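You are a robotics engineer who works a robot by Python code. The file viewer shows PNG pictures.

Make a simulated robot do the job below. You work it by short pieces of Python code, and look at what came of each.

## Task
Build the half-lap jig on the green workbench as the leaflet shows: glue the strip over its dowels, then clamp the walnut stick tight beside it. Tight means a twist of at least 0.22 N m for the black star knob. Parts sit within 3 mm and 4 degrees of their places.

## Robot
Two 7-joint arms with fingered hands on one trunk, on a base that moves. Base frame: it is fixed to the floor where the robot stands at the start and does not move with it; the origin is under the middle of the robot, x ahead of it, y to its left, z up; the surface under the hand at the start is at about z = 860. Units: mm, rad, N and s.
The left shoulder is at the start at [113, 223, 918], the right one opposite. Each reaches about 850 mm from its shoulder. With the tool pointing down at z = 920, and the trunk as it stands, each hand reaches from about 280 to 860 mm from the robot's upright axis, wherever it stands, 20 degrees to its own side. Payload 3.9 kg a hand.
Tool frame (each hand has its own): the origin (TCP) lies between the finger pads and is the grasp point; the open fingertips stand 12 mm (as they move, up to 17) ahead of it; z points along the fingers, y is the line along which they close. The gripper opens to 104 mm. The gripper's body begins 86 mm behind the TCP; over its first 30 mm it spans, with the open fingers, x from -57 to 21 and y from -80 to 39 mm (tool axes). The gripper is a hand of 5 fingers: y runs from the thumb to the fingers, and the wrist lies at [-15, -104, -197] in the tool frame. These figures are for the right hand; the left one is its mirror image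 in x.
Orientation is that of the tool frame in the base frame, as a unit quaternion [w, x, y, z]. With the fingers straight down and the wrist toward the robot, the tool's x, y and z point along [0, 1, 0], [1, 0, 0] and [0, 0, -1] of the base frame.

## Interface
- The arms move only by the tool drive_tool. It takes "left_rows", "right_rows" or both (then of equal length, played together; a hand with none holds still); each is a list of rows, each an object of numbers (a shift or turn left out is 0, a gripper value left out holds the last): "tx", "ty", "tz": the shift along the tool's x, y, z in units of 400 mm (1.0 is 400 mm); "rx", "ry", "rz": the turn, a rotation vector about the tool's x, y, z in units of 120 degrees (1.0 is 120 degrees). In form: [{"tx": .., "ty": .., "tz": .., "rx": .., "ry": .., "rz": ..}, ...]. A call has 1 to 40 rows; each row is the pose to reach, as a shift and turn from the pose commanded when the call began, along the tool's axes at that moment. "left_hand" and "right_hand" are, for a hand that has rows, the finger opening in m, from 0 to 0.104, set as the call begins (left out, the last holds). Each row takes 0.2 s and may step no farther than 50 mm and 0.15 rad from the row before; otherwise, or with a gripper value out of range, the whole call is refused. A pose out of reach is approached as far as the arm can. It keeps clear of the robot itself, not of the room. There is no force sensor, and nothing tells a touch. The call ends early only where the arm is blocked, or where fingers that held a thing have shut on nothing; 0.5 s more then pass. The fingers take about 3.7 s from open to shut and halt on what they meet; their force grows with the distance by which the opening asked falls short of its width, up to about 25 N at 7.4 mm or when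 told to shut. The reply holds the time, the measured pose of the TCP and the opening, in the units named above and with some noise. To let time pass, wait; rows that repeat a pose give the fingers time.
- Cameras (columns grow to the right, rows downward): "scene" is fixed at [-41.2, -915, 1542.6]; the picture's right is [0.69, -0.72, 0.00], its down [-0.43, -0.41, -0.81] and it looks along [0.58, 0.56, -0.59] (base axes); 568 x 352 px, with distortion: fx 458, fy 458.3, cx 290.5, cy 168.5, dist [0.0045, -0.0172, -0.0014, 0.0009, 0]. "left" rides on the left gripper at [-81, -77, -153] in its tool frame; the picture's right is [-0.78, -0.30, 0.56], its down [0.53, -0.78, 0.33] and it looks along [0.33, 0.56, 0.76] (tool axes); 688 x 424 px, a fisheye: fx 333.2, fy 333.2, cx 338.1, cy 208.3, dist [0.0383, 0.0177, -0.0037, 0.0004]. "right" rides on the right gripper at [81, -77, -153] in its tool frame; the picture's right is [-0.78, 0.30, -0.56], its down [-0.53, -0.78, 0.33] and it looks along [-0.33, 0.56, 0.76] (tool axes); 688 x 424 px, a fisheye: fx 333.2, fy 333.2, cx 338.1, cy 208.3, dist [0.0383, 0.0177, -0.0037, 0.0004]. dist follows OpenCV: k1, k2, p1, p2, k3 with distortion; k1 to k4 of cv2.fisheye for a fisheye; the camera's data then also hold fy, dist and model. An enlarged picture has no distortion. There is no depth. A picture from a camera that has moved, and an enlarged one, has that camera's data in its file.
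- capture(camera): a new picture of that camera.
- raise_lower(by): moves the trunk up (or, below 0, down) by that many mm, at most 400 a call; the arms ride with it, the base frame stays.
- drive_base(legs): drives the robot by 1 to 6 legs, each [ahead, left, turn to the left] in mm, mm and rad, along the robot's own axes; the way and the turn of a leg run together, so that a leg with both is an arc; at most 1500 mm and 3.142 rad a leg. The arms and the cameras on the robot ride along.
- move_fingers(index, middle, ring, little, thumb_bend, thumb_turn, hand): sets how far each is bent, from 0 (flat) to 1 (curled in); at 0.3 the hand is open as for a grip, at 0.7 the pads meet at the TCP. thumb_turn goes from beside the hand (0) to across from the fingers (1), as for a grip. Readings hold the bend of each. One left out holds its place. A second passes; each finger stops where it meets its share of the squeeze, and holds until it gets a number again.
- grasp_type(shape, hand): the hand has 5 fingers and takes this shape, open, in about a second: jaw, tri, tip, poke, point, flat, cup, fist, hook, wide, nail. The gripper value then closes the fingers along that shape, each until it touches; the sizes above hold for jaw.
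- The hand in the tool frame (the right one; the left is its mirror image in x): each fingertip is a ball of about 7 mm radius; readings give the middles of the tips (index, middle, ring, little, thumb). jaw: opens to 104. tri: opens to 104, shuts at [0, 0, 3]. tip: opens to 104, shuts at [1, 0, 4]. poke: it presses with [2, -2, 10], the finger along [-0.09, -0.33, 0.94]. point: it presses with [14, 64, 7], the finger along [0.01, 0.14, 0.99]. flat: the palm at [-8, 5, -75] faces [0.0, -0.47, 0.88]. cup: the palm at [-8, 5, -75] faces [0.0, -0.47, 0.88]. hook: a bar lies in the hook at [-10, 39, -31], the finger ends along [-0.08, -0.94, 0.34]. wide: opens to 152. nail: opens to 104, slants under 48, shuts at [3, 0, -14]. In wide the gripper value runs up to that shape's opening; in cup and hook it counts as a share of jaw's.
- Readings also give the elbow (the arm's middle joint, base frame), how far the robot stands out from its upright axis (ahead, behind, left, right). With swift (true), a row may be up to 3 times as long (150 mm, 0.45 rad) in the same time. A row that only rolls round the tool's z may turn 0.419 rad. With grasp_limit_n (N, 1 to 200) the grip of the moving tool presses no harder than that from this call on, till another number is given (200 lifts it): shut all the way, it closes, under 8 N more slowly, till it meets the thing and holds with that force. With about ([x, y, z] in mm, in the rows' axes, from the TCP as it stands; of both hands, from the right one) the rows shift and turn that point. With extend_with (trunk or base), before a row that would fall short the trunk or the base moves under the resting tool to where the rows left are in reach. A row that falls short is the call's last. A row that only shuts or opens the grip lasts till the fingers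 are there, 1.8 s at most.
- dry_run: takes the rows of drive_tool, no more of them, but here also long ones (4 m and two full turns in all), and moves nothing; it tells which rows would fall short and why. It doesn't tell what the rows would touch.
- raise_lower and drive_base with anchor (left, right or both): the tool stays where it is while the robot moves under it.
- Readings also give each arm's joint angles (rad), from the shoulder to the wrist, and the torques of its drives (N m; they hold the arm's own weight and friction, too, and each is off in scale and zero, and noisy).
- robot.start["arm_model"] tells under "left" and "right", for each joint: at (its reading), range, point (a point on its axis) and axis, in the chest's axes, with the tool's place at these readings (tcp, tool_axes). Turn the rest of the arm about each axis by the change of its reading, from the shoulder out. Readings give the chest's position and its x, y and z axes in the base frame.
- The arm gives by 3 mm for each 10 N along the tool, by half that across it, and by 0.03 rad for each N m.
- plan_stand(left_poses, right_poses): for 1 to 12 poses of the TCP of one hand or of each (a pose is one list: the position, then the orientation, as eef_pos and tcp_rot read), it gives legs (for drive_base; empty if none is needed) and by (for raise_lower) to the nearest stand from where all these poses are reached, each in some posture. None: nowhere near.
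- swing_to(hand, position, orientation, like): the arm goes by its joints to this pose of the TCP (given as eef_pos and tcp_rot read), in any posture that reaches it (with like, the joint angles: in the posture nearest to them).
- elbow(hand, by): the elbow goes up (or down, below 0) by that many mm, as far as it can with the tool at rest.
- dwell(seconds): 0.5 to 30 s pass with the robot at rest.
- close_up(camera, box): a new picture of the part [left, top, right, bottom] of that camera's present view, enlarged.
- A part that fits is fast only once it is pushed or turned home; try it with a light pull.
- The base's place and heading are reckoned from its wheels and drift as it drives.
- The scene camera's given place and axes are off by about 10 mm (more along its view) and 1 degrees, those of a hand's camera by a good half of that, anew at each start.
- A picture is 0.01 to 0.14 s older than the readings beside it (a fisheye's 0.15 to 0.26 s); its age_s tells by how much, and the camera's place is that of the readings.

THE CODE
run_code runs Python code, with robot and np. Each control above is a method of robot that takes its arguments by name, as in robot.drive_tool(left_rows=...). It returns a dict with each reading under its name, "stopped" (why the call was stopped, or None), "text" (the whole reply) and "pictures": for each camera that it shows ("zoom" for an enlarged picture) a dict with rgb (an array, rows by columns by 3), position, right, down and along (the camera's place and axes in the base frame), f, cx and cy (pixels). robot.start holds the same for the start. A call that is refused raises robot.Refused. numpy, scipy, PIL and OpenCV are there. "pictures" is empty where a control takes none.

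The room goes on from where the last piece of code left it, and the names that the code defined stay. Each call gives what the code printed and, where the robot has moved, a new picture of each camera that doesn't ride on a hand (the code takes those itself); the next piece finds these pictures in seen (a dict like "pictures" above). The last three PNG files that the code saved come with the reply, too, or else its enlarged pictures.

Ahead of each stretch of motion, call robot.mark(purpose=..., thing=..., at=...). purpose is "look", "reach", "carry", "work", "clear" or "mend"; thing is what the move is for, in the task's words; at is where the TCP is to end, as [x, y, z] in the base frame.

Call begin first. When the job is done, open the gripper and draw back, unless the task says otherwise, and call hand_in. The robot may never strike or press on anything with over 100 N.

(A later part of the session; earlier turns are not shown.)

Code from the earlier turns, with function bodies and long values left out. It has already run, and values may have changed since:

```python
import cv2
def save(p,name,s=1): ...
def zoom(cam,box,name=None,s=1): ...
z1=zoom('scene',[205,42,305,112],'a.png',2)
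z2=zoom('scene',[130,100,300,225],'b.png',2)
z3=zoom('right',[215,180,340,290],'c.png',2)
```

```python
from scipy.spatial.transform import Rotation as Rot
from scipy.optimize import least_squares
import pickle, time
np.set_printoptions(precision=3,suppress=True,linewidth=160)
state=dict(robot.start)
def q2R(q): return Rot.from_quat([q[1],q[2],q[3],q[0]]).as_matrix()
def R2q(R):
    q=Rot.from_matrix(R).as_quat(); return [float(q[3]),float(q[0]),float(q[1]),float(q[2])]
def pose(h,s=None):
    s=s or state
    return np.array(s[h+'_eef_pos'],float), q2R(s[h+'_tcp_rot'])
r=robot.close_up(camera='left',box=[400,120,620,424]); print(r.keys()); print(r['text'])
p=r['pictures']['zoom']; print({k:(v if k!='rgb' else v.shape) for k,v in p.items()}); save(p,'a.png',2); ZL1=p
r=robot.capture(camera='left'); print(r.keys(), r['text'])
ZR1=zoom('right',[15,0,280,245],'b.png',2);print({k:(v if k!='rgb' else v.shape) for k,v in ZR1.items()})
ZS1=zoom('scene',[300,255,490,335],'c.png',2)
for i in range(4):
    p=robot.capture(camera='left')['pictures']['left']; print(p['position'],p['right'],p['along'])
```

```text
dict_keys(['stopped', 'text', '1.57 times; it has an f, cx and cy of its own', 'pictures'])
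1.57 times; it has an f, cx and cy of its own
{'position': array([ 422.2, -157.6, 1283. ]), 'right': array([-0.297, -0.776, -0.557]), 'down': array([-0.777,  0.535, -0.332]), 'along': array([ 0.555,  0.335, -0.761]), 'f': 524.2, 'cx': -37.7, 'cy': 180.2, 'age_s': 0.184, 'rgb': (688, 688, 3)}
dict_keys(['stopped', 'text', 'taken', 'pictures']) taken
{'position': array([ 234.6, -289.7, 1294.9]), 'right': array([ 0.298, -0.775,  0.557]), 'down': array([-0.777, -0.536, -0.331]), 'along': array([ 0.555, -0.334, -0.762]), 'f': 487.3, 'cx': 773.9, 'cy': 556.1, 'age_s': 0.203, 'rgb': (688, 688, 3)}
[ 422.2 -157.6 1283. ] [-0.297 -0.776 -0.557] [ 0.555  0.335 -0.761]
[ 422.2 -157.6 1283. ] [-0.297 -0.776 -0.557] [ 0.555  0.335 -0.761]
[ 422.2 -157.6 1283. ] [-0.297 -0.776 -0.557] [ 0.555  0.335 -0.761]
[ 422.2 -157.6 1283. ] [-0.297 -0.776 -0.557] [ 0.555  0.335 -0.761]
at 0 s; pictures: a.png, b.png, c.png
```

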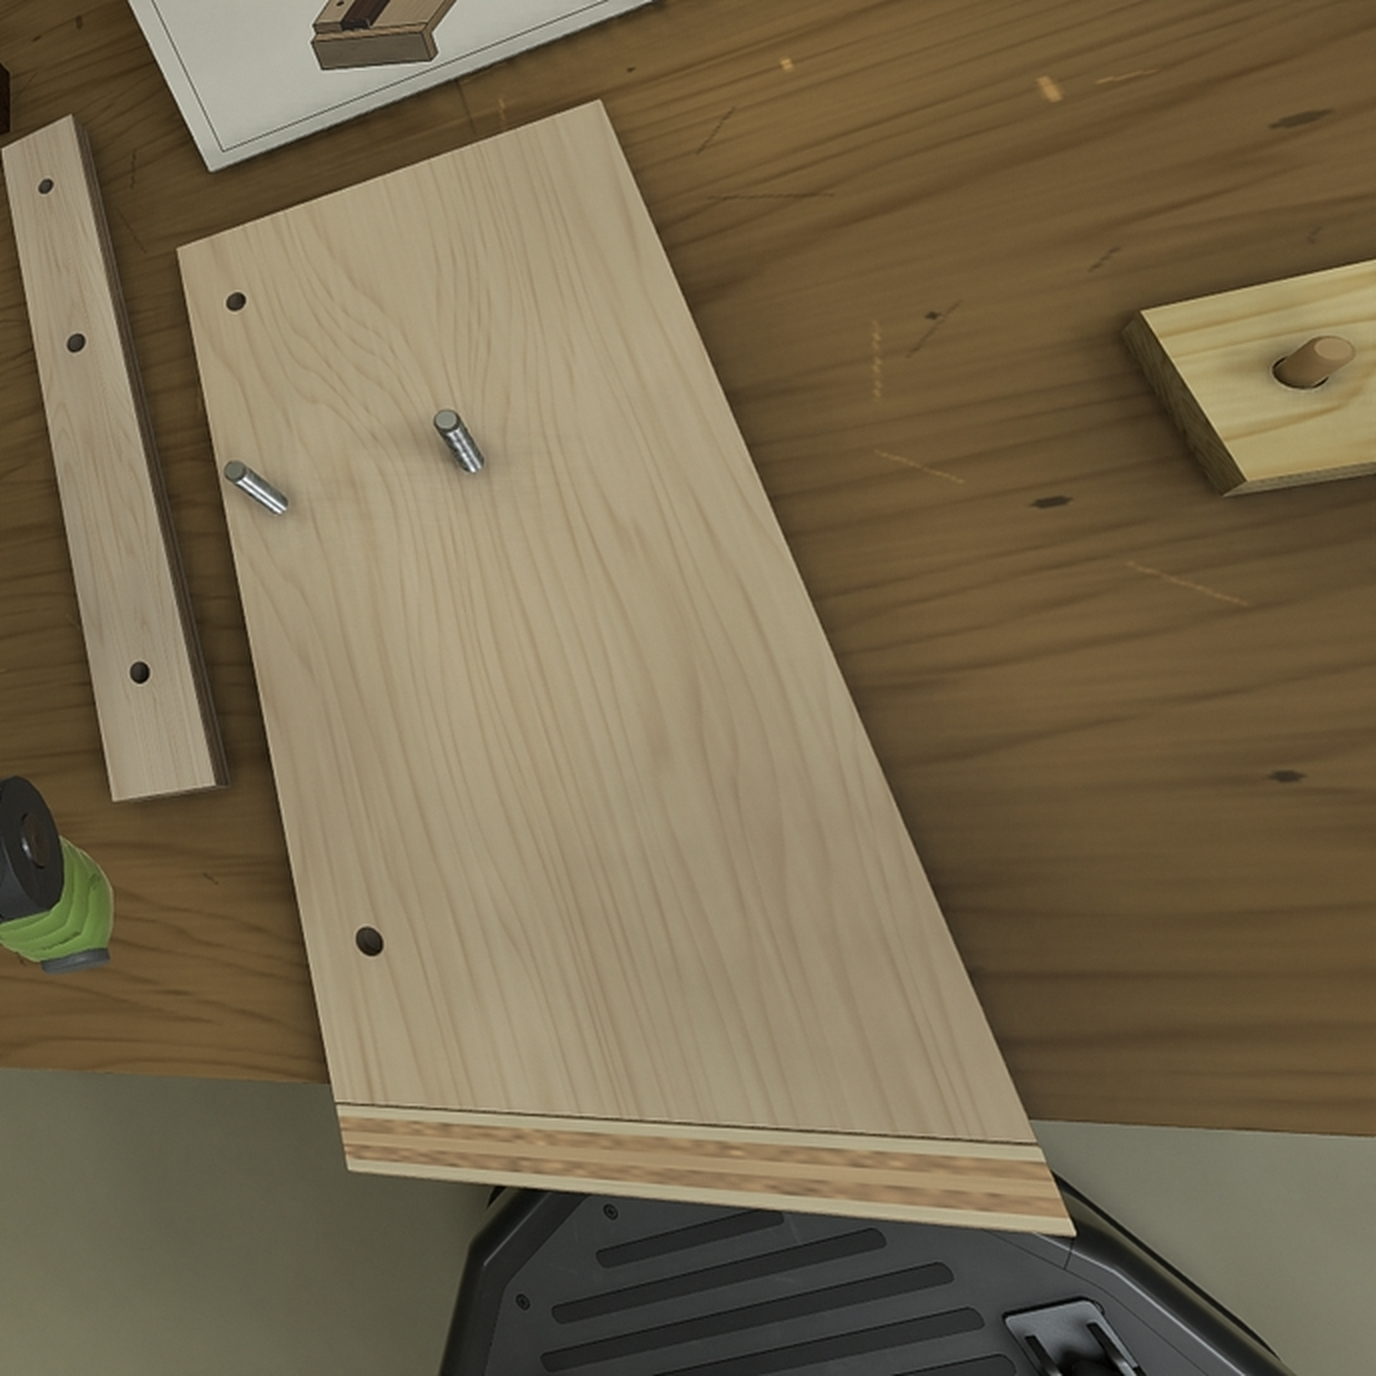

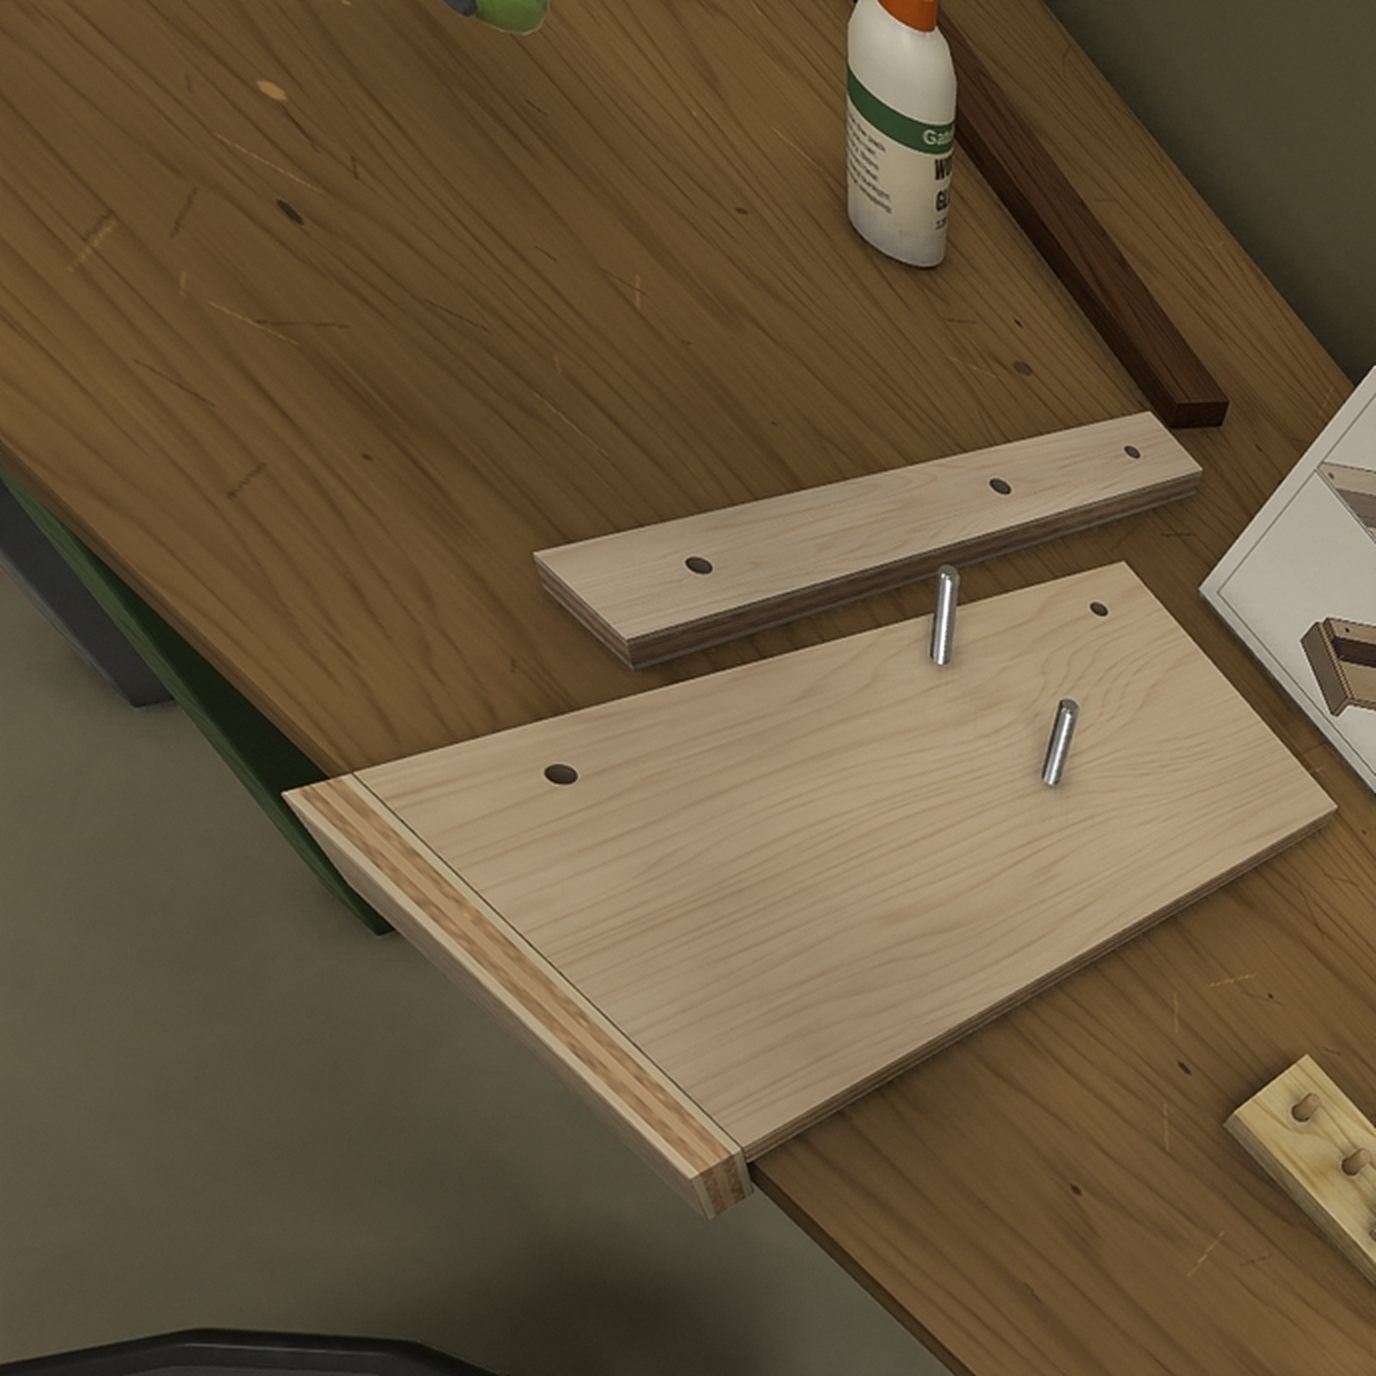

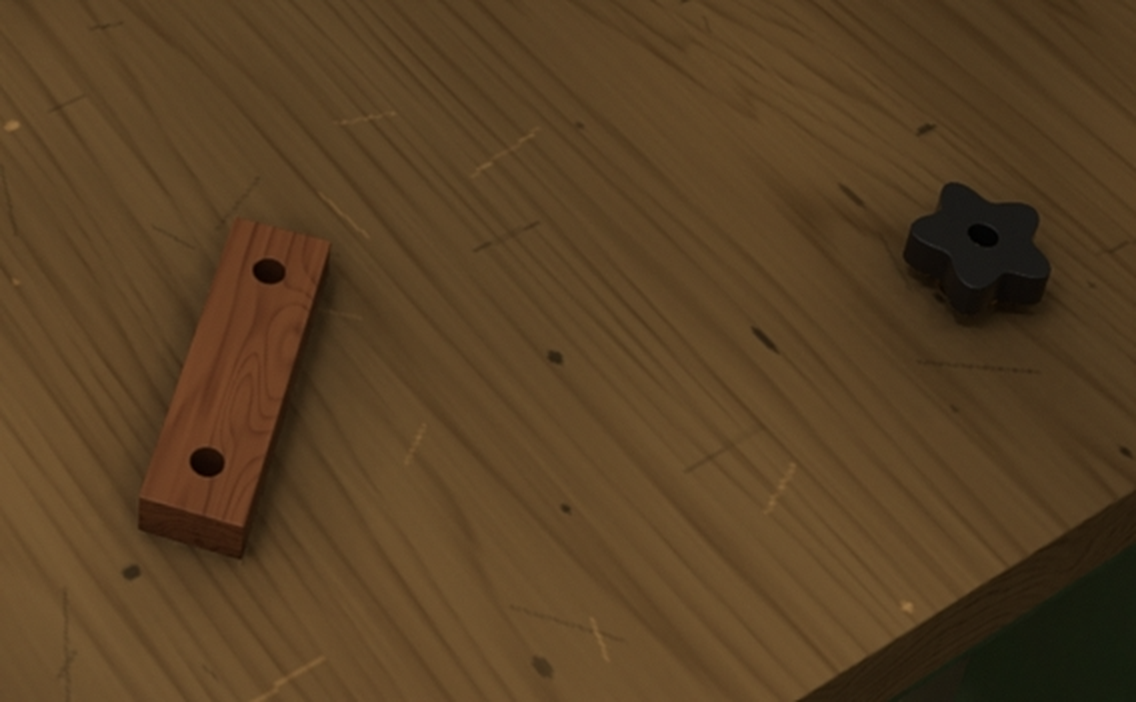

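```python
def camR(p): 
    M=np.array([p['right'],p['down'],p['along']],float).T
    U,S,V=np.linalg.svd(M); return U@V
CORR={'scene':np.zeros(6),'left':np.zeros(6),'right':np.zeros(6)}
def campose(p,corr=None):
    c=(corr or CORR)[p['cam']]
    R=camR(p); C=np.array(p['position'],float)
    return C+R@c[:3], R@Rot.from_rotvec(c[3:]).as_matrix()
def proj(p,X,corr=None):
    C,R=campose(p,corr); x=(np.atleast_2d(X)-C)@R
    if p.get('model')=='fisheye':
        r=np.hypot(x[:,0],x[:,1]); th=np.arctan2(r,x[:,2]); k=p['dist']
        td=th*(1+k[0]*th**2+k[1]*th**4+k[2]*th**6+k[3]*th**8)
        uv=np.c_[p['f']*td*x[:,0]/r+p['cx'],p['fy']*td*x[:,1]/r+p['cy']]
    elif 'dist' in p:
        uv=cv2.projectPoints(x,np.zeros(3),np.zeros(3),np.array([[p['f'],0,p['cx']],[0,p['fy'],p['cy']],[0,0,1.]]),np.array(p['dist'],float))[0][:,0]
    else: uv=np.c_[p['f']*x[:,0]/x[:,2]+p['cx'],p['f']*x[:,1]/x[:,2]+p['cy']]
    return uv[0] if np.ndim(X)==1 else uv
def ray(p,uv,corr=None):
    C,R=campose(p,corr)
    assert 'dist' not in p
    d=R@np.array([(uv[0]-p['cx'])/p['f'],(uv[1]-p['cy'])/p['f'],1]); return C,d/np.linalg.norm(d)
def onz(p,uv,z):
    C,d=ray(p,uv); return C+d*(z-C[2])/d[2]
def tri(obs,corr=None):
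    A=np.zeros((3,3));b=np.zeros(3)
    for p,uv in obs:
        C,d=ray(p,uv,corr); M=np.eye(3)-np.outer(d,d); A+=M;b+=M@C
    X=np.linalg.solve(A,b)
    return X,[float(np.round(np.linalg.norm(np.cross(X-ray(p,uv,corr)[0],ray(p,uv,corr)[1])),2)) for p,uv in obs]
def u2(x,y,s=2): return np.array([(x+.5)/s-.5,(y+.5)/s-.5])
ZS2=z2; ZS2['cam']='scene'; ZL1['cam']='left'; ZR1['cam']='right'; ZS1['cam']='scene'; ZS3=z1; ZS3['cam']='scene'; ZR2=z3; ZR2['cam']='right'
names='B_fl B_fr B_nl B_nr H1 H2 S1 S2 T_nl T_nr T_fl T_fr T1 T2 T3 K_f K_n'.split()
s=[(825,141),(996,316),(124,357),(237,581),(279,338),(777,181),(586,143),(650,215),(327,213),(363,256),(912,18),(956,51),(434,203),(718,106),(875,53),(845,534),(730,577)]
l=[(177,249),(599,100),(348,1169),(1075,1235),(369,941),(236,301),(235,470),(446,419),(113,801),(216,785),(2,149),(72,115),(139.5,672),(76,343),(45.5,186),(1141,311),(1247,482)]
rr=[(1124,562),(1337,807),(282,794),(695,1178),(561,774),(1098.5,609),(949,570),(1068,704),(533,552),(627,641),(1149,411),(1203,470),(699,565.5),(1000,486),(1132,452),(1308,1054),(1234,1112)]
OBS={n:[(ZS2,u2(*a)),(ZL1,u2(*b)),(ZR1,u2(*c))] for n,a,b,c in zip(names,s,l,rr)}
for n in names: print(n,*tri(OBS[n]))
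def bundle(OBS):
    ns=list(OBS); X0=np.array([tri(OBS[n])[0] for n in ns])
    sg={'scene':[8,8,15,.012,.012,.012],'left':[4,4,6,.007,.007,.007],'right':[4,4,6,.007,.007,.007]}
    def un(x): return {'scene':x[:6],'left':x[6:12],'right':x[12:18]},x[18:].reshape(-1,3)
    def f(x):
        c,X=un(x); r=[c[k]/np.array(sg[k]) for k in c]
        for n,P in zip(ns,X):
            for p,uv in OBS[n]: r.append((proj(p,P,c)-uv)/0.5)
        return np.concatenate(r)
    o=least_squares(f,np.r_[CORR['scene'],CORR['left'],CORR['right'],X0.ravel()],x_scale='jac')
    c,X=un(o.x); print('rms',np.sqrt(np.mean(o.fun[18:]**2))*.5); return c,dict(zip(ns,X))
c,PT=bundle(OBS); print(c)
CORR.update(c)
for n in PT: print(n,PT[n],tri(OBS[n])[1])
```

```text
B_fl [ 672.041 -125.182  897.158] [9.17, 8.98, 16.76]
B_fr [ 630.059 -277.843  889.767] [8.52, 8.36, 14.75]
B_nl [363.148 -21.239 883.085] [11.48, 7.27, 12.54]
B_nr [ 314.452 -178.727  880.881] [8.61, 6.87, 10.12]
H1 [415.307 -60.469 886.445] [10.12, 7.97, 12.66]
H2 [ 634.416 -133.782  896.6  ] [8.09, 8.86, 16.0]
S1 [ 551.442 -107.219  945.064] [7.56, 8.52, 14.19]
S2 [ 533.585 -170.074  942.427] [7.22, 8.13, 13.58]
T_nl [483.399   0.627 892.51 ] [10.17, 8.75, 14.35]
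T_nr [474.601 -37.791 890.266] [9.23, 8.55, 13.99]
T_fl [775.024 -79.226 903.291] [12.1, 8.99, 18.74]
T_fr [ 768.813 -116.381  900.577] [12.29, 9.13, 18.49]
T1 [519.683 -30.727 894.902] [8.99, 9.27, 14.92]
T2 [655.678 -68.812 901.892] [8.4, 9.35, 17.04]
T3 [739.28  -89.614 902.434] [11.03, 9.27, 18.48]
K_f [ 488.139 -332.388  885.903] [5.54, 7.76, 11.42]
K_n [ 441.26  -317.582  884.778] [5.15, 7.53, 10.58]
rms 0.2990397721677927
{'scene': array([ 8.9  , -2.12 ,  7.544, -0.021,  0.003,  0.019]), 'left': array([ 1.2  ,  0.475,  0.523,  0.005,  0.005, -0.001]), 'right': array([-1.258, -0.055, -4.651,  0.012, -0.002,  0.004])}
B_fl [ 697.533 -117.928  865.559] [0.37, 0.48, 0.18]
B_fr [ 645.674 -280.881  866.554] [0.17, 0.23, 0.22]
B_nl [368.245 -15.131 865.825] [0.25, 0.25, 0.41]
B_nr [ 317.195 -178.097  866.398] [0.36, 0.26, 0.58]
H1 [422.635 -54.177 866.019] [0.2, 0.22, 0.13]
H2 [ 656.421 -127.67   866.691] [0.05, 0.23, 0.22]
S1 [568.559 -99.809 918.862] [0.78, 0.32, 0.84]
S2 [ 547.18  -167.702  919.645] [0.14, 0.54, 0.66]
T_nl [496.201  13.247 866.029] [0.16, 0.18, 0.22]
T_nr [486.028 -28.091 865.174] [0.49, 0.39, 0.1]
T_fl [812.1   -66.671 867.097] [0.09, 0.1, 0.01]
T_fr [ 802.208 -107.832  866.915] [0.2, 0.43, 0.36]
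T1 [535.434 -18.429 865.965] [0.17, 0.13, 0.1]
T2 [683.589 -55.911 867.088] [0.14, 0.16, 0.19]
T3 [772.863 -78.303 867.222] [0.2, 0.27, 0.45]
K_f [ 495.686 -337.206  867.47 ] [0.08, 0.13, 0.14]
K_n [ 447.078 -321.669  867.272] [0.44, 0.07, 0.39]
at 0 s; pictures: none, as the robot has not moved
```

```python
ALLP=[]
def zoom(cam,box,name=None,s=1):
    r=robot.close_up(camera=cam,box=[int(round(b)) for b in box]); p=r['pictures']['zoom']; p['cam']=cam; p['t']=state['time_s']
    p['poses']={h:pose(h) for h in('left','right')}
    ALLP.append(p)
    if name: save(p,name,s)
    return p
def cap(cam,name=None,s=1.5):
    p=robot.capture(camera=cam)['pictures'][cam]; p['cam']=cam; p['t']=state['time_s']
    if name: save(p,name,s)
    return p
zt=848
for n,uv,z in [('stick far-l',(485,183),866),('stick far-r',(593,161),866),('stick near-l',(849,589),866),('stick near-l bottom',(851,640),848),('bottle base',(437,508),848)]:
    print(n,onz(ZS3,u2(*uv),z))
print('stick nl',tri([(ZS3,u2(849,589)),(ZR1,u2(1176,404))]), onz(ZR1,u2(1228,402),866))
print('stick nl bottom',tri([(ZS3,u2(851,640)),(ZR1,u2(1173,428))]))
for n,uv,z in [('bar h1',(269,271),863),('bar h2',(207,462),863),('c',(238,219),863),('c',(331,241),863),('c',(245,528),863),('c',(140,498),863),('knob2',(982,235),870)]:
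    print(n,onz(ZS1,u2(*uv),z))
ZS4=zoom('scene',[225,190,320,250])
for n,a,b in [('D1',(394,92),(527,347)),('D2',(482,204),(707,543)),('W1',(571,347),(848,739)),('W2',(671,474),(1024,931))]:
    print(n,tri([(ZS4,u2(*a)),(ZR2,u2(*b))]))
ZS5=zoom('scene',[285,172,380,231],'a.png',2)
zoom('right',[0,200,330,424],'b.png',1.5)
zoom('scene',[0,140,340,352],'c.png',2)
```

```text
stick far-l [962.503 223.166 866.   ]
stick far-r [1000.051  207.935  866.   ]
stick near-l [837.653 -70.406 866.   ]
stick near-l bottom [838.598 -69.748 848.   ]
bottle base [812.505  85.781 848.   ]
stick nl (array([836.736, -71.084, 866.122]), [0.47, 0.47]) [873.355 -87.041 866.   ]
stick nl bottom (array([834.379, -74.068, 851.903]), [0.43, 0.43])
bar h1 [ 427.654 -616.342  863.   ]
bar h2 [ 361.439 -644.682  863.   ]
c [ 437.26  -596.868  863.   ]
c [ 449.727 -623.52   863.   ]
c [ 351.686 -665.984  863.   ]
c [ 339.359 -638.02   863.   ]
knob2 [ 579.997 -772.592  870.   ]
D1 (array([ 465.046, -348.751,  885.847]), [0.33, 0.33])
D2 (array([ 454.327, -382.728,  885.786]), [0.37, 0.37])
W1 (array([ 444.244, -414.768,  877.908]), [0.41, 0.41])
W2 (array([ 433.105, -449.808,  878.045]), [0.55, 0.55])
at 0 s; pictures: a.png, b.png, c.png
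```

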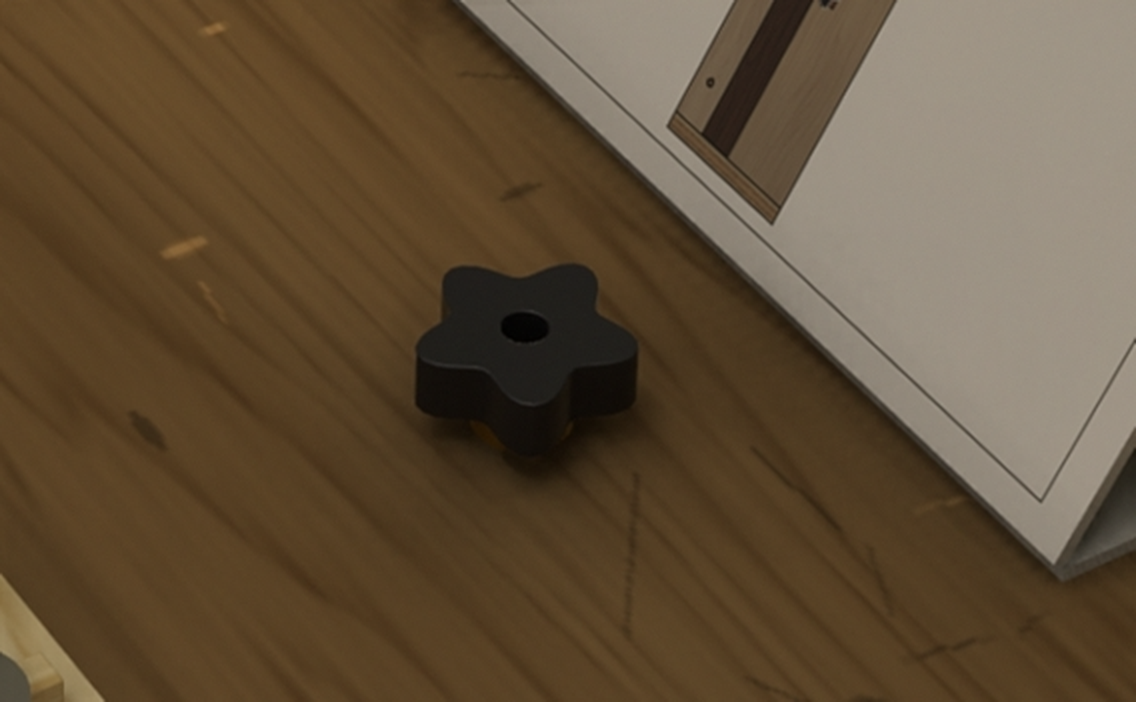

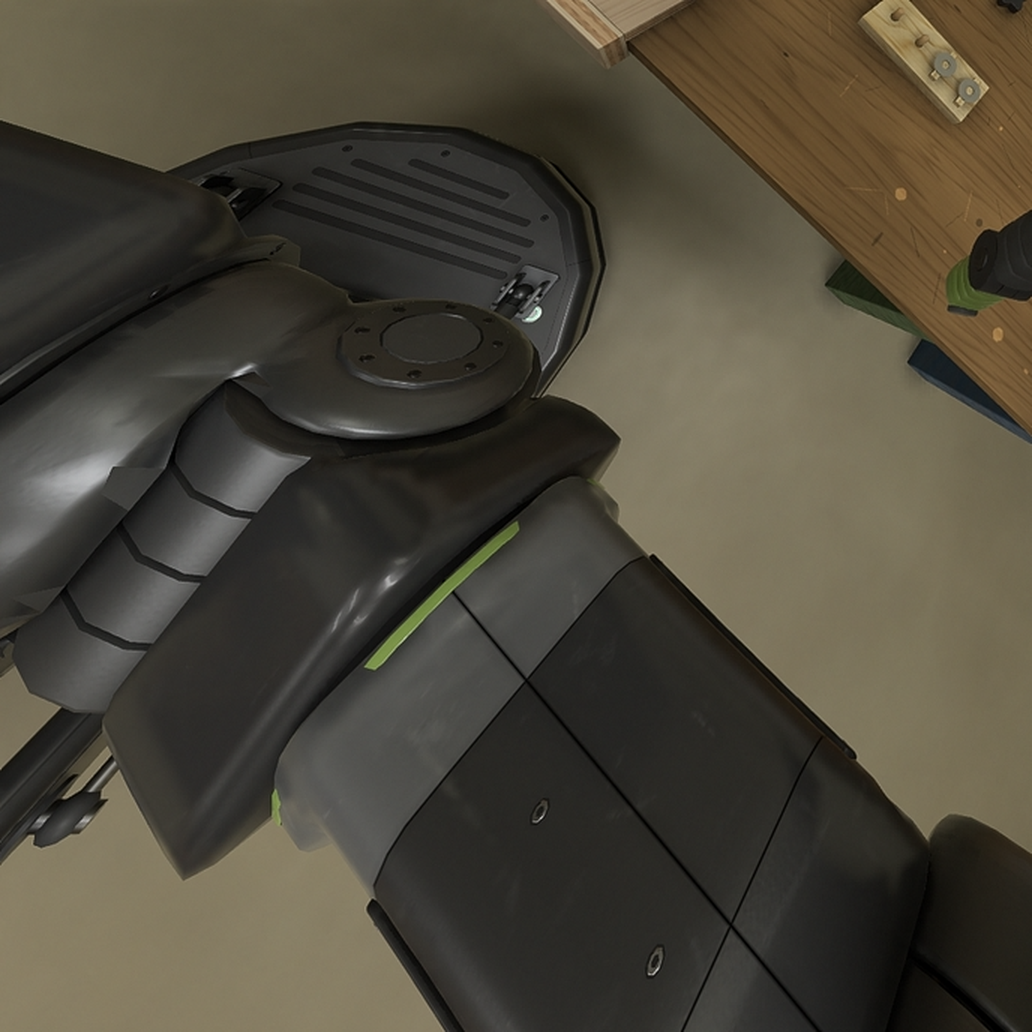

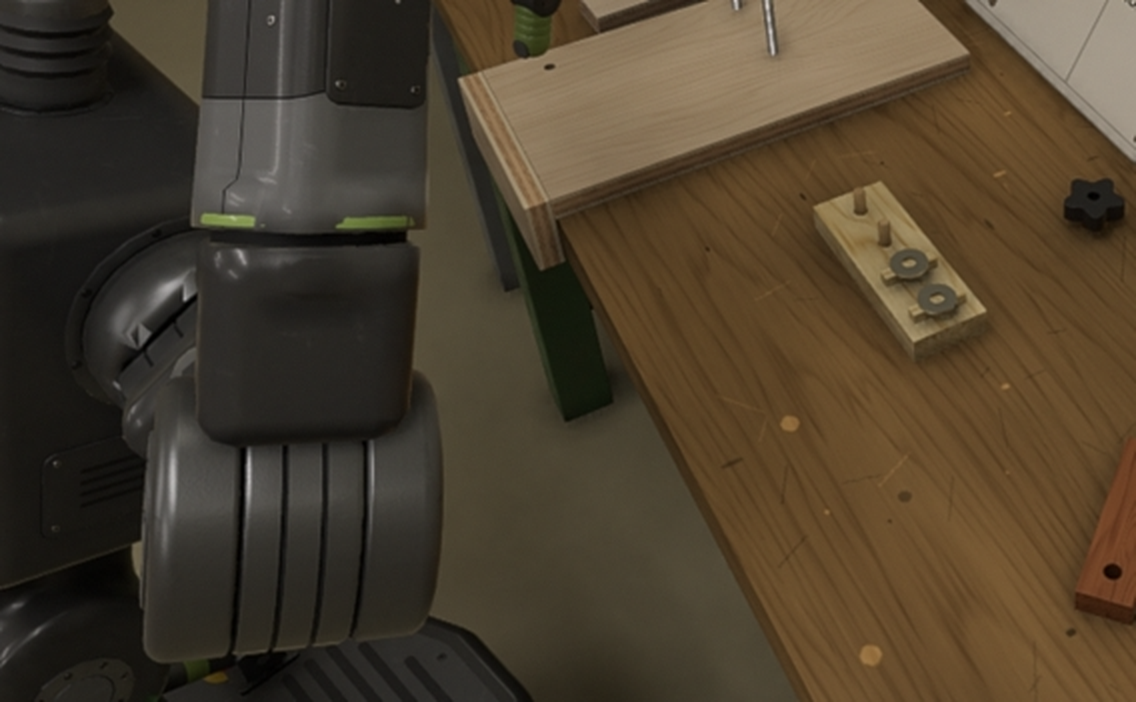

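```python
AM=robot.start['arm_model']
def chest(s=None):
    s=s or state
    M=np.array(s['chest axes'],float).T; U,S,V=np.linalg.svd(M)
    return np.array(s['chest position'],float),U@V
def rod(a,t):
    K=np.array([[0,-a[2],a[1]],[a[2],0,-a[0]],[-a[1],a[0],0]]); return np.eye(3)+np.sin(t)*K+(1-np.cos(t))*K@K
AMn={h:dict(at=np.array(m['at']),pt=np.array(m['point']),ax=np.array([np.array(a)/np.linalg.norm(a) for a in m['axis']]),tcp=np.array(m['tcp']),R=np.array(m['tool_axes']).T,lo=np.array(m['range'])[:,0],hi=np.array(m['range'])[:,1]) for h,m in AM.items()}
def fk(h,q,ch=None,full=False):
    m=AMn[h]; t,R=ch or chest(); pts=[];axs=[]
    for i in range(7):
        pts.append(R@m['pt'][i]+t); axs.append(R@m['ax'][i])
        Ri=rod(m['ax'][i],q[i]-m['at'][i]); t=t+R@(m['pt'][i]-Ri@m['pt'][i]); R=R@Ri
    P=R@m['tcp']+t; RR=R@m['R']
    return (P,RR,np.array(pts),np.array(axs)) if full else (P,RR)
def jac(h,q,ch=None):
    P,R,pts,axs=fk(h,q,ch,True); return np.r_[np.cross(axs,P-pts).T,axs.T]
def ik(h,P,R,q0,ch=None,it=60,mid=0.02):
    m=AMn[h]; q=np.array(q0,float); lo=m['lo']+.03;hi=m['hi']-.03; W=np.array([1/300]*3+[1]*3)
    for k in range(it):
        p,r,pts,axs=fk(h,q,ch,True); J=np.r_[np.cross(axs,p-pts).T,axs.T]*W[:,None]
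        e=np.r_[P-p,Rot.from_matrix(R@r.T).as_rotvec()]*W
        if np.linalg.norm(e)<3e-4 and k>3: break
        u=(q-(lo+hi)/2)/((hi-lo)/2); g=-mid*u**5*5 if k<it-15 else 0*u
        free=np.ones(7,bool)
        for _ in range(3):
            Jf=J*free; Ji=Jf.T@np.linalg.inv(Jf@Jf.T+1e-3*np.eye(6)); dq=Ji@e+(np.eye(7)-Ji@Jf)@(g*free)
            bad=((q+dq<lo)&(q<=lo+1e-6))|((q+dq>hi)&(q>=hi-1e-6))
            if not (bad&free).any(): break
            free&=~bad
        dq*=min(1,.3/max(1e-9,np.abs(dq).max())); q=np.clip(q+dq,lo,hi)
    return q,np.linalg.norm(e)*300
def Rz(d): return Rot.from_euler('z',d,degrees=True).as_matrix()
def Rx(d): return Rot.from_euler('x',d,degrees=True).as_matrix()
def Ry(d): return Rot.from_euler('y',d,degrees=True).as_matrix()
RD=np.array([[0,1,0],[1,0,0],[0,0,-1.]])
def down(psi): return Rz(psi)@RD
def jq(h): return np.array(state[h+'_joint angles'])
for h in('left','right'): print(fk(h,jq(h))[0],pose(h)[0])
def scan(h,P,ch=None,rng=range(0,200,20)):
    q0,e=ik(h,np.array(P,float),down(0),jq(h),ch,150)
    out={}
    for sg in(1,-1):
        q=q0
        for a in rng:
            q,e=ik(h,np.array(P,float),down(sg*a),q,ch)
            if e>2: break
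            out[sg*a]=(q,fk(h,q,ch,True)[2][3])
    return out
for h,n,P in [('right','D1',(465,-349,885)),('right','H1',(423,-54,885)),('right','H2',(656,-128,885)),('right','S1',(568,-100,925)),('left','strip',(650,-48,862))]:
    o=scan(h,P); print(h,n)
    for a in sorted(o): print('  ',a,o[a][0],o[a][1].round())
zoom('left',[230,140,420,400],'a.png',1.5)
zoom('scene',[140,70,260,165],'b.png',2)
```

```text
[ 497.531  -75.522 1131.667] [ 498.6  -77.  1131. ]
[ 308.678 -369.414 1143.732] [ 309.1 -372.1 1142.3]
right D1
   -140 [-0.164  2.536  0.536  1.66   2.236 -1.95   2.941] [ 269. -402. 1145.]
   -120 [-0.088  2.536  0.526  1.795  2.091 -1.86   2.68 ] [ 252. -402. 1156.]
   -100 [ 0.004  2.51   0.505  1.933  1.952 -1.742  2.427] [ 227. -409. 1163.]
   -80 [ 0.1    2.439  0.488  2.06   1.809 -1.624  2.173] [ 200. -428. 1159.]
   -60 [ 0.205  2.332  0.451  2.16   1.682 -1.499  1.889] [ 170. -455. 1143.]
   -40 [ 0.311  2.181  0.407  2.219  1.592 -1.392  1.553] [ 144. -487. 1110.]
   -20 [ 0.407  1.998  0.375  2.225  1.571 -1.32   1.154] [ 128. -519. 1060.]
   0 [ 0.462  1.824  0.376  2.177  1.641 -1.291  0.711] [ 125. -539. 1007.]
   20 [ 0.457  1.736  0.392  2.084  1.807 -1.264  0.254] [ 127. -545.  980.]
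   40 [ 0.365  1.752  0.429  1.961  2.048 -1.247 -0.215] [ 133. -544.  984.]
   60 [ 0.198  1.827  0.503  1.824  2.302 -1.295 -0.675] [ 147. -538. 1005.]
   80 [ 0.005  1.918  0.606  1.688  2.49  -1.426 -1.078] [ 173. -528. 1025.]
   100 [-0.169  2.012  0.712  1.566  2.589 -1.602 -1.415] [ 205. -514. 1039.]
   120 [-0.303  2.103  0.803  1.472  2.614 -1.785 -1.71 ] [ 237. -498. 1048.]
   140 [-0.392  2.187  0.87   1.419  2.58  -1.948 -1.99 ] [ 263. -482. 1054.]
   160 [-0.273  2.379  0.582  1.413  2.623 -1.977 -2.44 ] [ 274. -442. 1102.]
   180 [-0.22   2.515  0.455  1.457  2.563 -1.977 -2.823] [ 280. -408. 1131.]
right H1
right H2
right S1
   0 [-0.668  2.536  1.571  1.822  1.463 -1.528  1.219] [ 356. -393. 1059.]
   20 [-0.672  2.46   1.559  1.807  1.578 -1.333  0.833] [ 345. -414. 1051.]
   40 [-0.704  2.418  1.567  1.739  1.764 -1.217  0.385] [ 342. -425. 1040.]
   60 [-0.753  2.425  1.592  1.621  1.988 -1.216 -0.087] [ 349. -423. 1029.]
   80 [-0.801  2.48   1.617  1.465  2.187 -1.326 -0.527] [ 363. -409. 1023.]
left strip
   -100 [ 2.049 -0.009 -1.114  0.64   1.834 -1.606 -1.013] [439. 202. 960.]
   -80 [ 2.013  0.135 -1.154  0.974  1.722 -1.408 -0.54 ] [440. 249. 948.]
   -60 [ 2.027  0.211 -1.222  1.187  1.552 -1.297 -0.067] [437. 273. 951.]
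   -40 [ 2.067  0.228 -1.295  1.314  1.362 -1.298  0.405] [434. 278. 962.]
   -20 [ 2.111  0.191 -1.357  1.361  1.208 -1.404  0.828] [434. 266. 976.]
   0 [ 2.146  0.111 -1.4    1.326  1.116 -1.571  1.177] [434. 239. 986.]
   20 [ 2.19   0.004 -1.462  1.209  1.111 -1.729  1.47 ] [431. 204. 999.]
   40 [ 2.224 -0.126 -1.522  1.01   1.153 -1.869  1.706] [ 424.  162. 1007.]
   60 [ 2.251 -0.288 -1.607  0.699  1.239 -1.971  1.876] [ 408.  110. 1010.]
at 0 s; pictures: a.png, b.png
```

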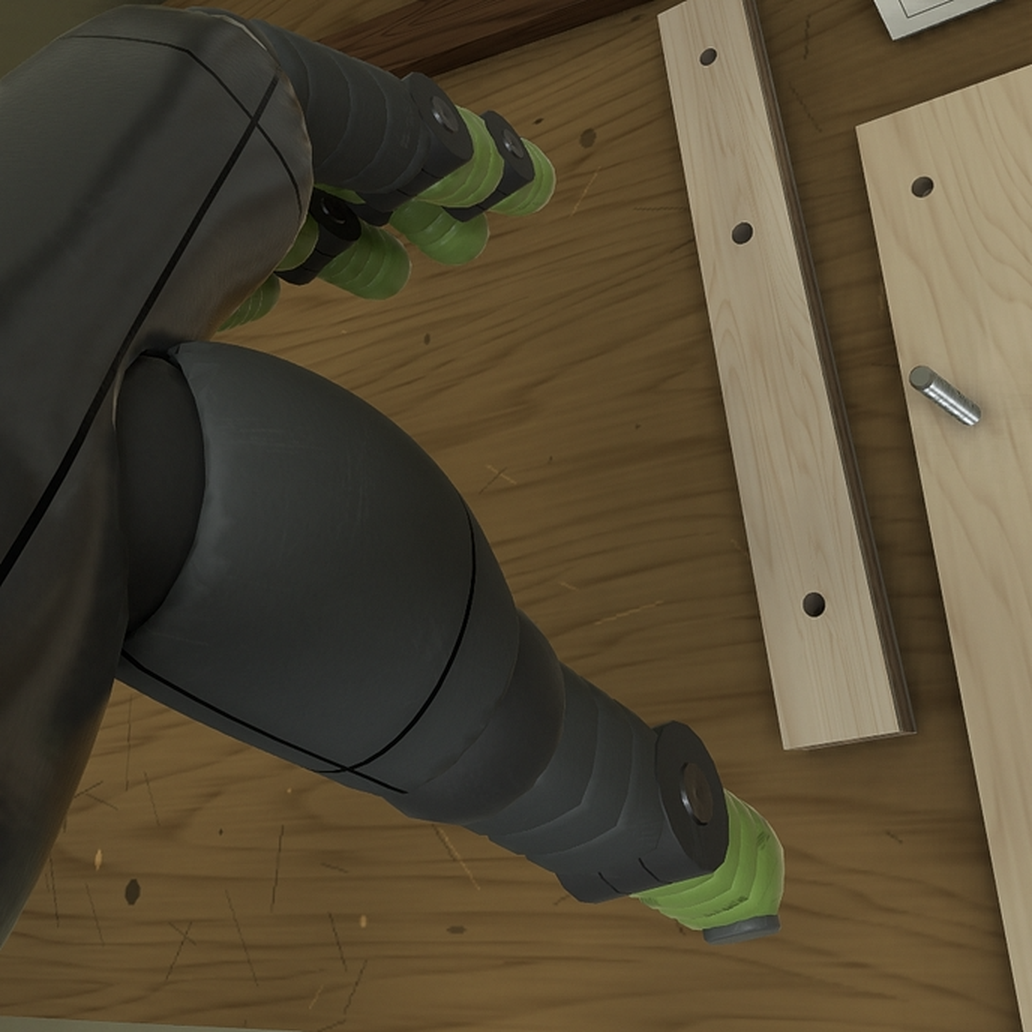

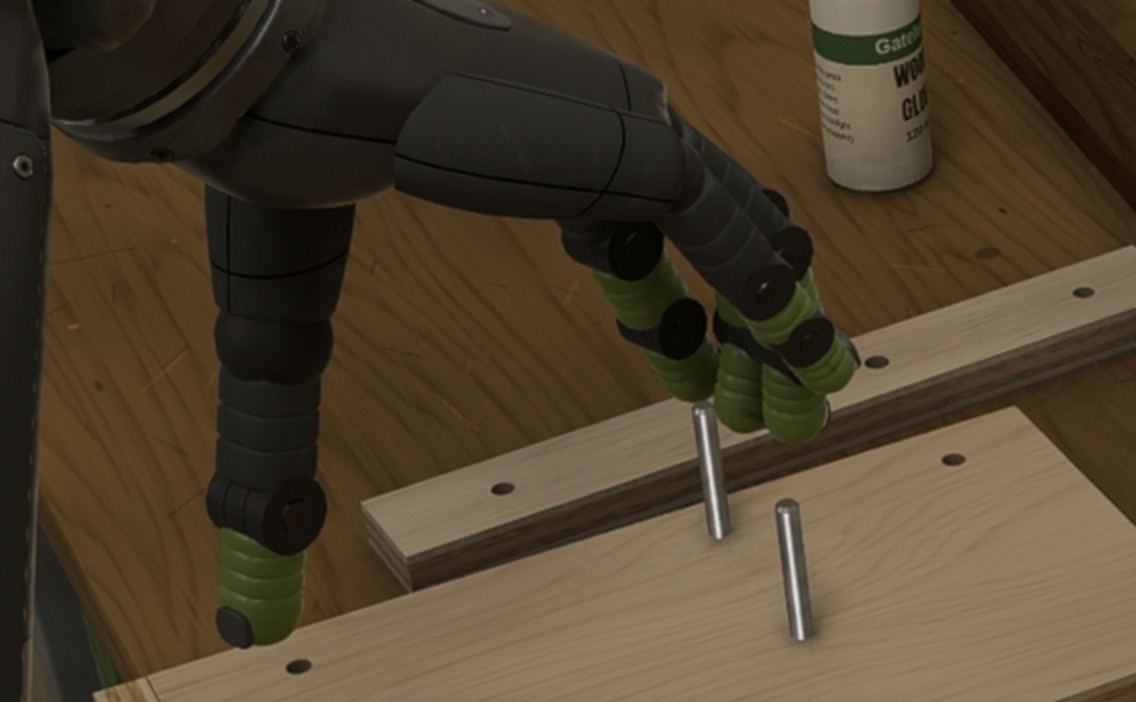

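```python
from scipy.spatial.transform import Slerp
CMD={h:pose(h) for h in('left','right')}
LOG=[]
def upd(r):
    for k,v in r.items():
        if k not in('pictures','text'): state[k]=v
    LOG.append({k:v for k,v in state.items() if k not in('pictures','text','arm_model')}); LOG[-1]['cmd']=dict(CMD)
    return r
def torows(h,poses,base=None):
    P0,R0=base or CMD[h]; rows=[]
    for P,R in poses:
        t=R0.T@(np.array(P,float)-P0)/400; w=Rot.from_matrix(R0.T@R).as_rotvec()/np.radians(120)
        rows.append(dict(zip(['tx','ty','tz','rx','ry','rz'],[float(v) for v in np.r_[t,w]])))
    return rows
def ang(A,B): return np.linalg.norm(Rot.from_matrix(A.T@B).as_rotvec())
def path(h,wps,v=40,w=0.12,n=None,blend=25,base=None,ease=True):
    W=[base or CMD[h]]+[(np.array(P,float),R) for P,R in wps]
    d=np.array([max(np.linalg.norm(b[0]-a[0])/v,ang(a[1],b[1])/w,1e-4) for a,b in zip(W,W[1:])]); S=np.r_[0,np.cumsum(d)]
    sl=Slerp(S,Rot.from_matrix([x[1] for x in W])); PP=np.array([x[0] for x in W])
    if n is None: n=max(1,int(np.ceil(S[-1]*(1.25 if ease else 1))))
    t=np.arange(1,n+1)/n
    if ease and n>3:
        a=.2; t=np.where(t<a,t*t/(2*a),np.where(t>1-a,1-a-(1-t)**2/(2*a),t-a/2))/(1-a)
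    out=[]
    for s in t*S[-1]:
        s=min(s,S[-1]); b=min(blend/v,s,S[-1]-s); ss=np.linspace(s-b,s+b,9)
        out.append((np.array([np.interp(ss,S,PP[:,k]).mean() for k in range(3)]),sl([s]).as_matrix()[0]))
    return out
def rep(h):
    P,R=pose(h); print(h,'at',P,'err',(P-CMD[h][0]).round(1),'rot',Rot.from_matrix(R@CMD[h][1].T).as_rotvec().round(4),'open',state[h+'_opening'],'q',jq(h),'t',state['time_s'])
def drive(left=None,right=None,lh=None,rh=None,quiet=False,**kw):
    a=dict(kw)
    if left: a['left_rows']=torows('left',left)
    if right: a['right_rows']=torows('right',right)
    if lh is not None: a['left_hand']=lh/1000
    if rh is not None: a['right_hand']=rh/1000
    r=robot.drive_tool(**a)
    if left: CMD['left']=left[-1]
    if right: CMD['right']=right[-1]
    upd(r)
    if r['stopped']: print('STOPPED',r['stopped']); print(r['text'][:600])
    if not quiet:
        for h,x in(('left',left),('right',right)):
            if x: rep(h)
    return r
def move(h,wps,op=None,v=40,w=0.12,n=None,blend=25,ease=True,**kw):
    return drive(**{h:path(h,wps,v,w,n,blend,ease=ease),h[0]+'h':op},**kw)
def dry(h,wps):
    r=robot.dry_run(**{h+'_rows':torows(h,wps)}); print(r['text']); return r
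for psi in(0,30,60):
    print(psi)
    dry('right',[((465,-349,950),down(psi)),((465,-349,885),down(psi)),((465,-349,950),down(psi)),((423,-54,950),down(psi)),((423,-54,885),down(psi)),((423,-54,950),down(psi)),((465,-349,950),down(psi)),((656,-128,950),down(psi)),((656,-128,885),down(psi))])
dry('right',[((568,-100,925),down(a)) for a in (0,30,60,90,120,150,120,60,0,-30,-60,-90,-120)])
dry('left',[((650,-48,950),down(-104)),((650,-48,862),down(-104)),((535,-90,950),down(-107)),((535,-90,880),down(-107)),((800,68,950),down(-23)),((918,68,865),down(-23))])
```

```text
0
right hand would fall short: row 4, 5, 6, 8, 9 (row 4: joint 2 at its end (1 is at the shoulder); short by 20.0 mm and 0.0 rad; another posture of the arm reaches the last pose; with extend_with the robot looks for a place from which the rows are in reach)
right fingertips at the last pose, as now bent (base frame): [[714.0, -121.0, 884.0], [715.0, -138.0, 883.0], [715.0, -155.0, 887.0], [713.0, -170.0, 906.0], [597.0, -127.0, 885.0]]
30
every row is in reach
right fingertips at the last pose, as now bent (base frame): [[703.0, -93.0, 884.0], [713.0, -107.0, 883.0], [721.0, -122.0, 887.0], [727.0, -136.0, 906.0], [605.0, -157.0, 885.0]]
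60
right hand would fall short: row 8 (row 8: joint 2 at its end (1 is at the shoulder); short by 12.0 mm and 0.0 rad; another posture of the arm reaches the last pose; with extend_with the robot looks for a place from which the rows are in reach)
right fingertips at the last pose, as now bent (base frame): [[680.0, -74.0, 884.0], [695.0, -81.0, 883.0], [710.0, -90.0, 887.0], [722.0, -99.0, 906.0], [627.0, -178.0, 885.0]]
right hand would fall short: row 1, 5, 6, 7, 8, 10, 11, 12, 13 (row 1: the arm would meet the other arm; short by 19.0 mm and 0.0 rad; the last pose is in reach with the trunk moved by 50.0 mm; with extend_with the robot looks for a place from which the rows are in reach)
right fingertips at the last pose, as now bent (base frame): [[544.0, -152.0, 924.0], [529.0, -145.0, 923.0], [514.0, -136.0, 926.0], [502.0, -127.0, 945.0], [598.0, -48.0, 924.0]]
left hand would fall short: row 1, 5, 6 (row 1: the arm is stretched; short by 11.0 mm and 0.087 rad; no clear posture reaches the last pose from here; it does with the base 200.0 mm ahead and 0.0 to the left; with extend_with the robot looks for a place from which the rows are in reach)
left fingertips at the last pose, as now bent (base frame): [[968.0, 40.0, 864.0], [976.0, 55.0, 863.0], [983.0, 70.0, 867.0], [986.0, 85.0, 886.0], [863.0, 91.0, 865.0]]
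at 0 s; pictures: scene
```

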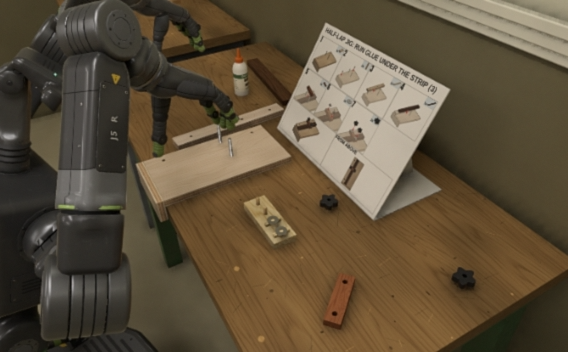

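```python
def pl(P,R): return [float(x) for x in P]+R2q(R)
Lp=[pl((650,-48,950),down(-104)),pl((650,-48,862),down(-104)),pl((535,-90,950),down(-107)),pl((525,-130,880),down(-107)),pl((918,68,900),down(-23)),pl((918,68,862),down(-23))]
Rp=[pl((465,-349,885),down(30)),pl((423,-54,885),down(30)),pl((656,-128,885),down(30)),pl((580,-772,862),down(-40)),pl((395,-630,860),down(-67)),pl((558,-134,940),down(-17))]+[pl((568,-100,925),down(a)) for a in(90,-54)]
for a in [dict(left_poses=Lp),dict(left_poses=Lp[:4]),dict(right_poses=Rp),dict(left_poses=Lp,right_poses=Rp),dict(left_poses=Lp[:4],right_poses=Rp)]:
    r=robot.plan_stand(**a); print(r['text'] if r else r)
zoom('scene',[0,0,200,352],'a.png',2)
p=ALLP[2]; print(p['cam'])
for uv in[(0,120),(200,185),(240,225),(300,250),(530,350),(620,440),(603,255),(365,122)]:
    C,d=ray(p,u2(*uv,1.5)); print(uv,[(C+d*(z-C[2])/d[2]).round() for z in(1000,900,800,700,250)])
```

```text
legs: [[150.0, 0.0, 0.0], [0.0, 0.0, -0.524]]
by: 0.0
legs: [[150.0, -75.0, 0.0]]
by: 100.0
legs: [[75.0, -150.0, 0.0]]
by: 100.0
legs: [[150.0, -150.0, 0.0], [0.0, 0.0, -0.262]]
by: 100.0
legs: [[150.0, -150.0, 0.0], [0.0, 0.0, -0.262]]
by: 100.0
right
(0, 120) [array([ 196., -106., 1000.]), array([185., -46., 900.]), array([173.,  15., 800.]), array([161.,  76., 700.]), array([108., 349., 250.])]
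(200, 185) [array([ 196., -153., 1000.]), array([ 184., -109.,  900.]), array([172., -64., 800.]), array([160., -19., 700.]), array([106., 183., 250.])]
(240, 225) [array([ 189., -170., 1000.]), array([ 175., -131.,  900.]), array([160., -92., 800.]), array([146., -53., 700.]), array([ 81., 124., 250.])]
(300, 250) [array([ 187., -188., 1000.]), array([ 172., -155.,  900.]), array([ 157., -122.,  800.]), array([142., -89., 700.]), array([ 75.,  61., 250.])]
(530, 350) [array([ 178., -269., 1000.]), array([ 160., -263.,  900.]), array([ 142., -257.,  800.]), array([ 124., -251.,  700.]), array([  42., -224.,  250.])]
(620, 440) [array([ 159., -318., 1000.]), array([ 134., -328.,  900.]), array([ 110., -338.,  800.]), array([  85., -348.,  700.]), array([ -25., -394.,  250.])]
(603, 255) [array([ 214., -270., 1000.]), array([ 208., -264.,  900.]), array([ 203., -258.,  800.]), array([ 197., -253.,  700.]), array([ 170., -227.,  250.])]
(365, 122) [array([ 229., -171., 1000.]), array([ 228., -132.,  900.]), array([227., -93., 800.]), array([226., -53., 700.]), array([222., 122., 250.])]
at 0 s; pictures: scene, a.png
```

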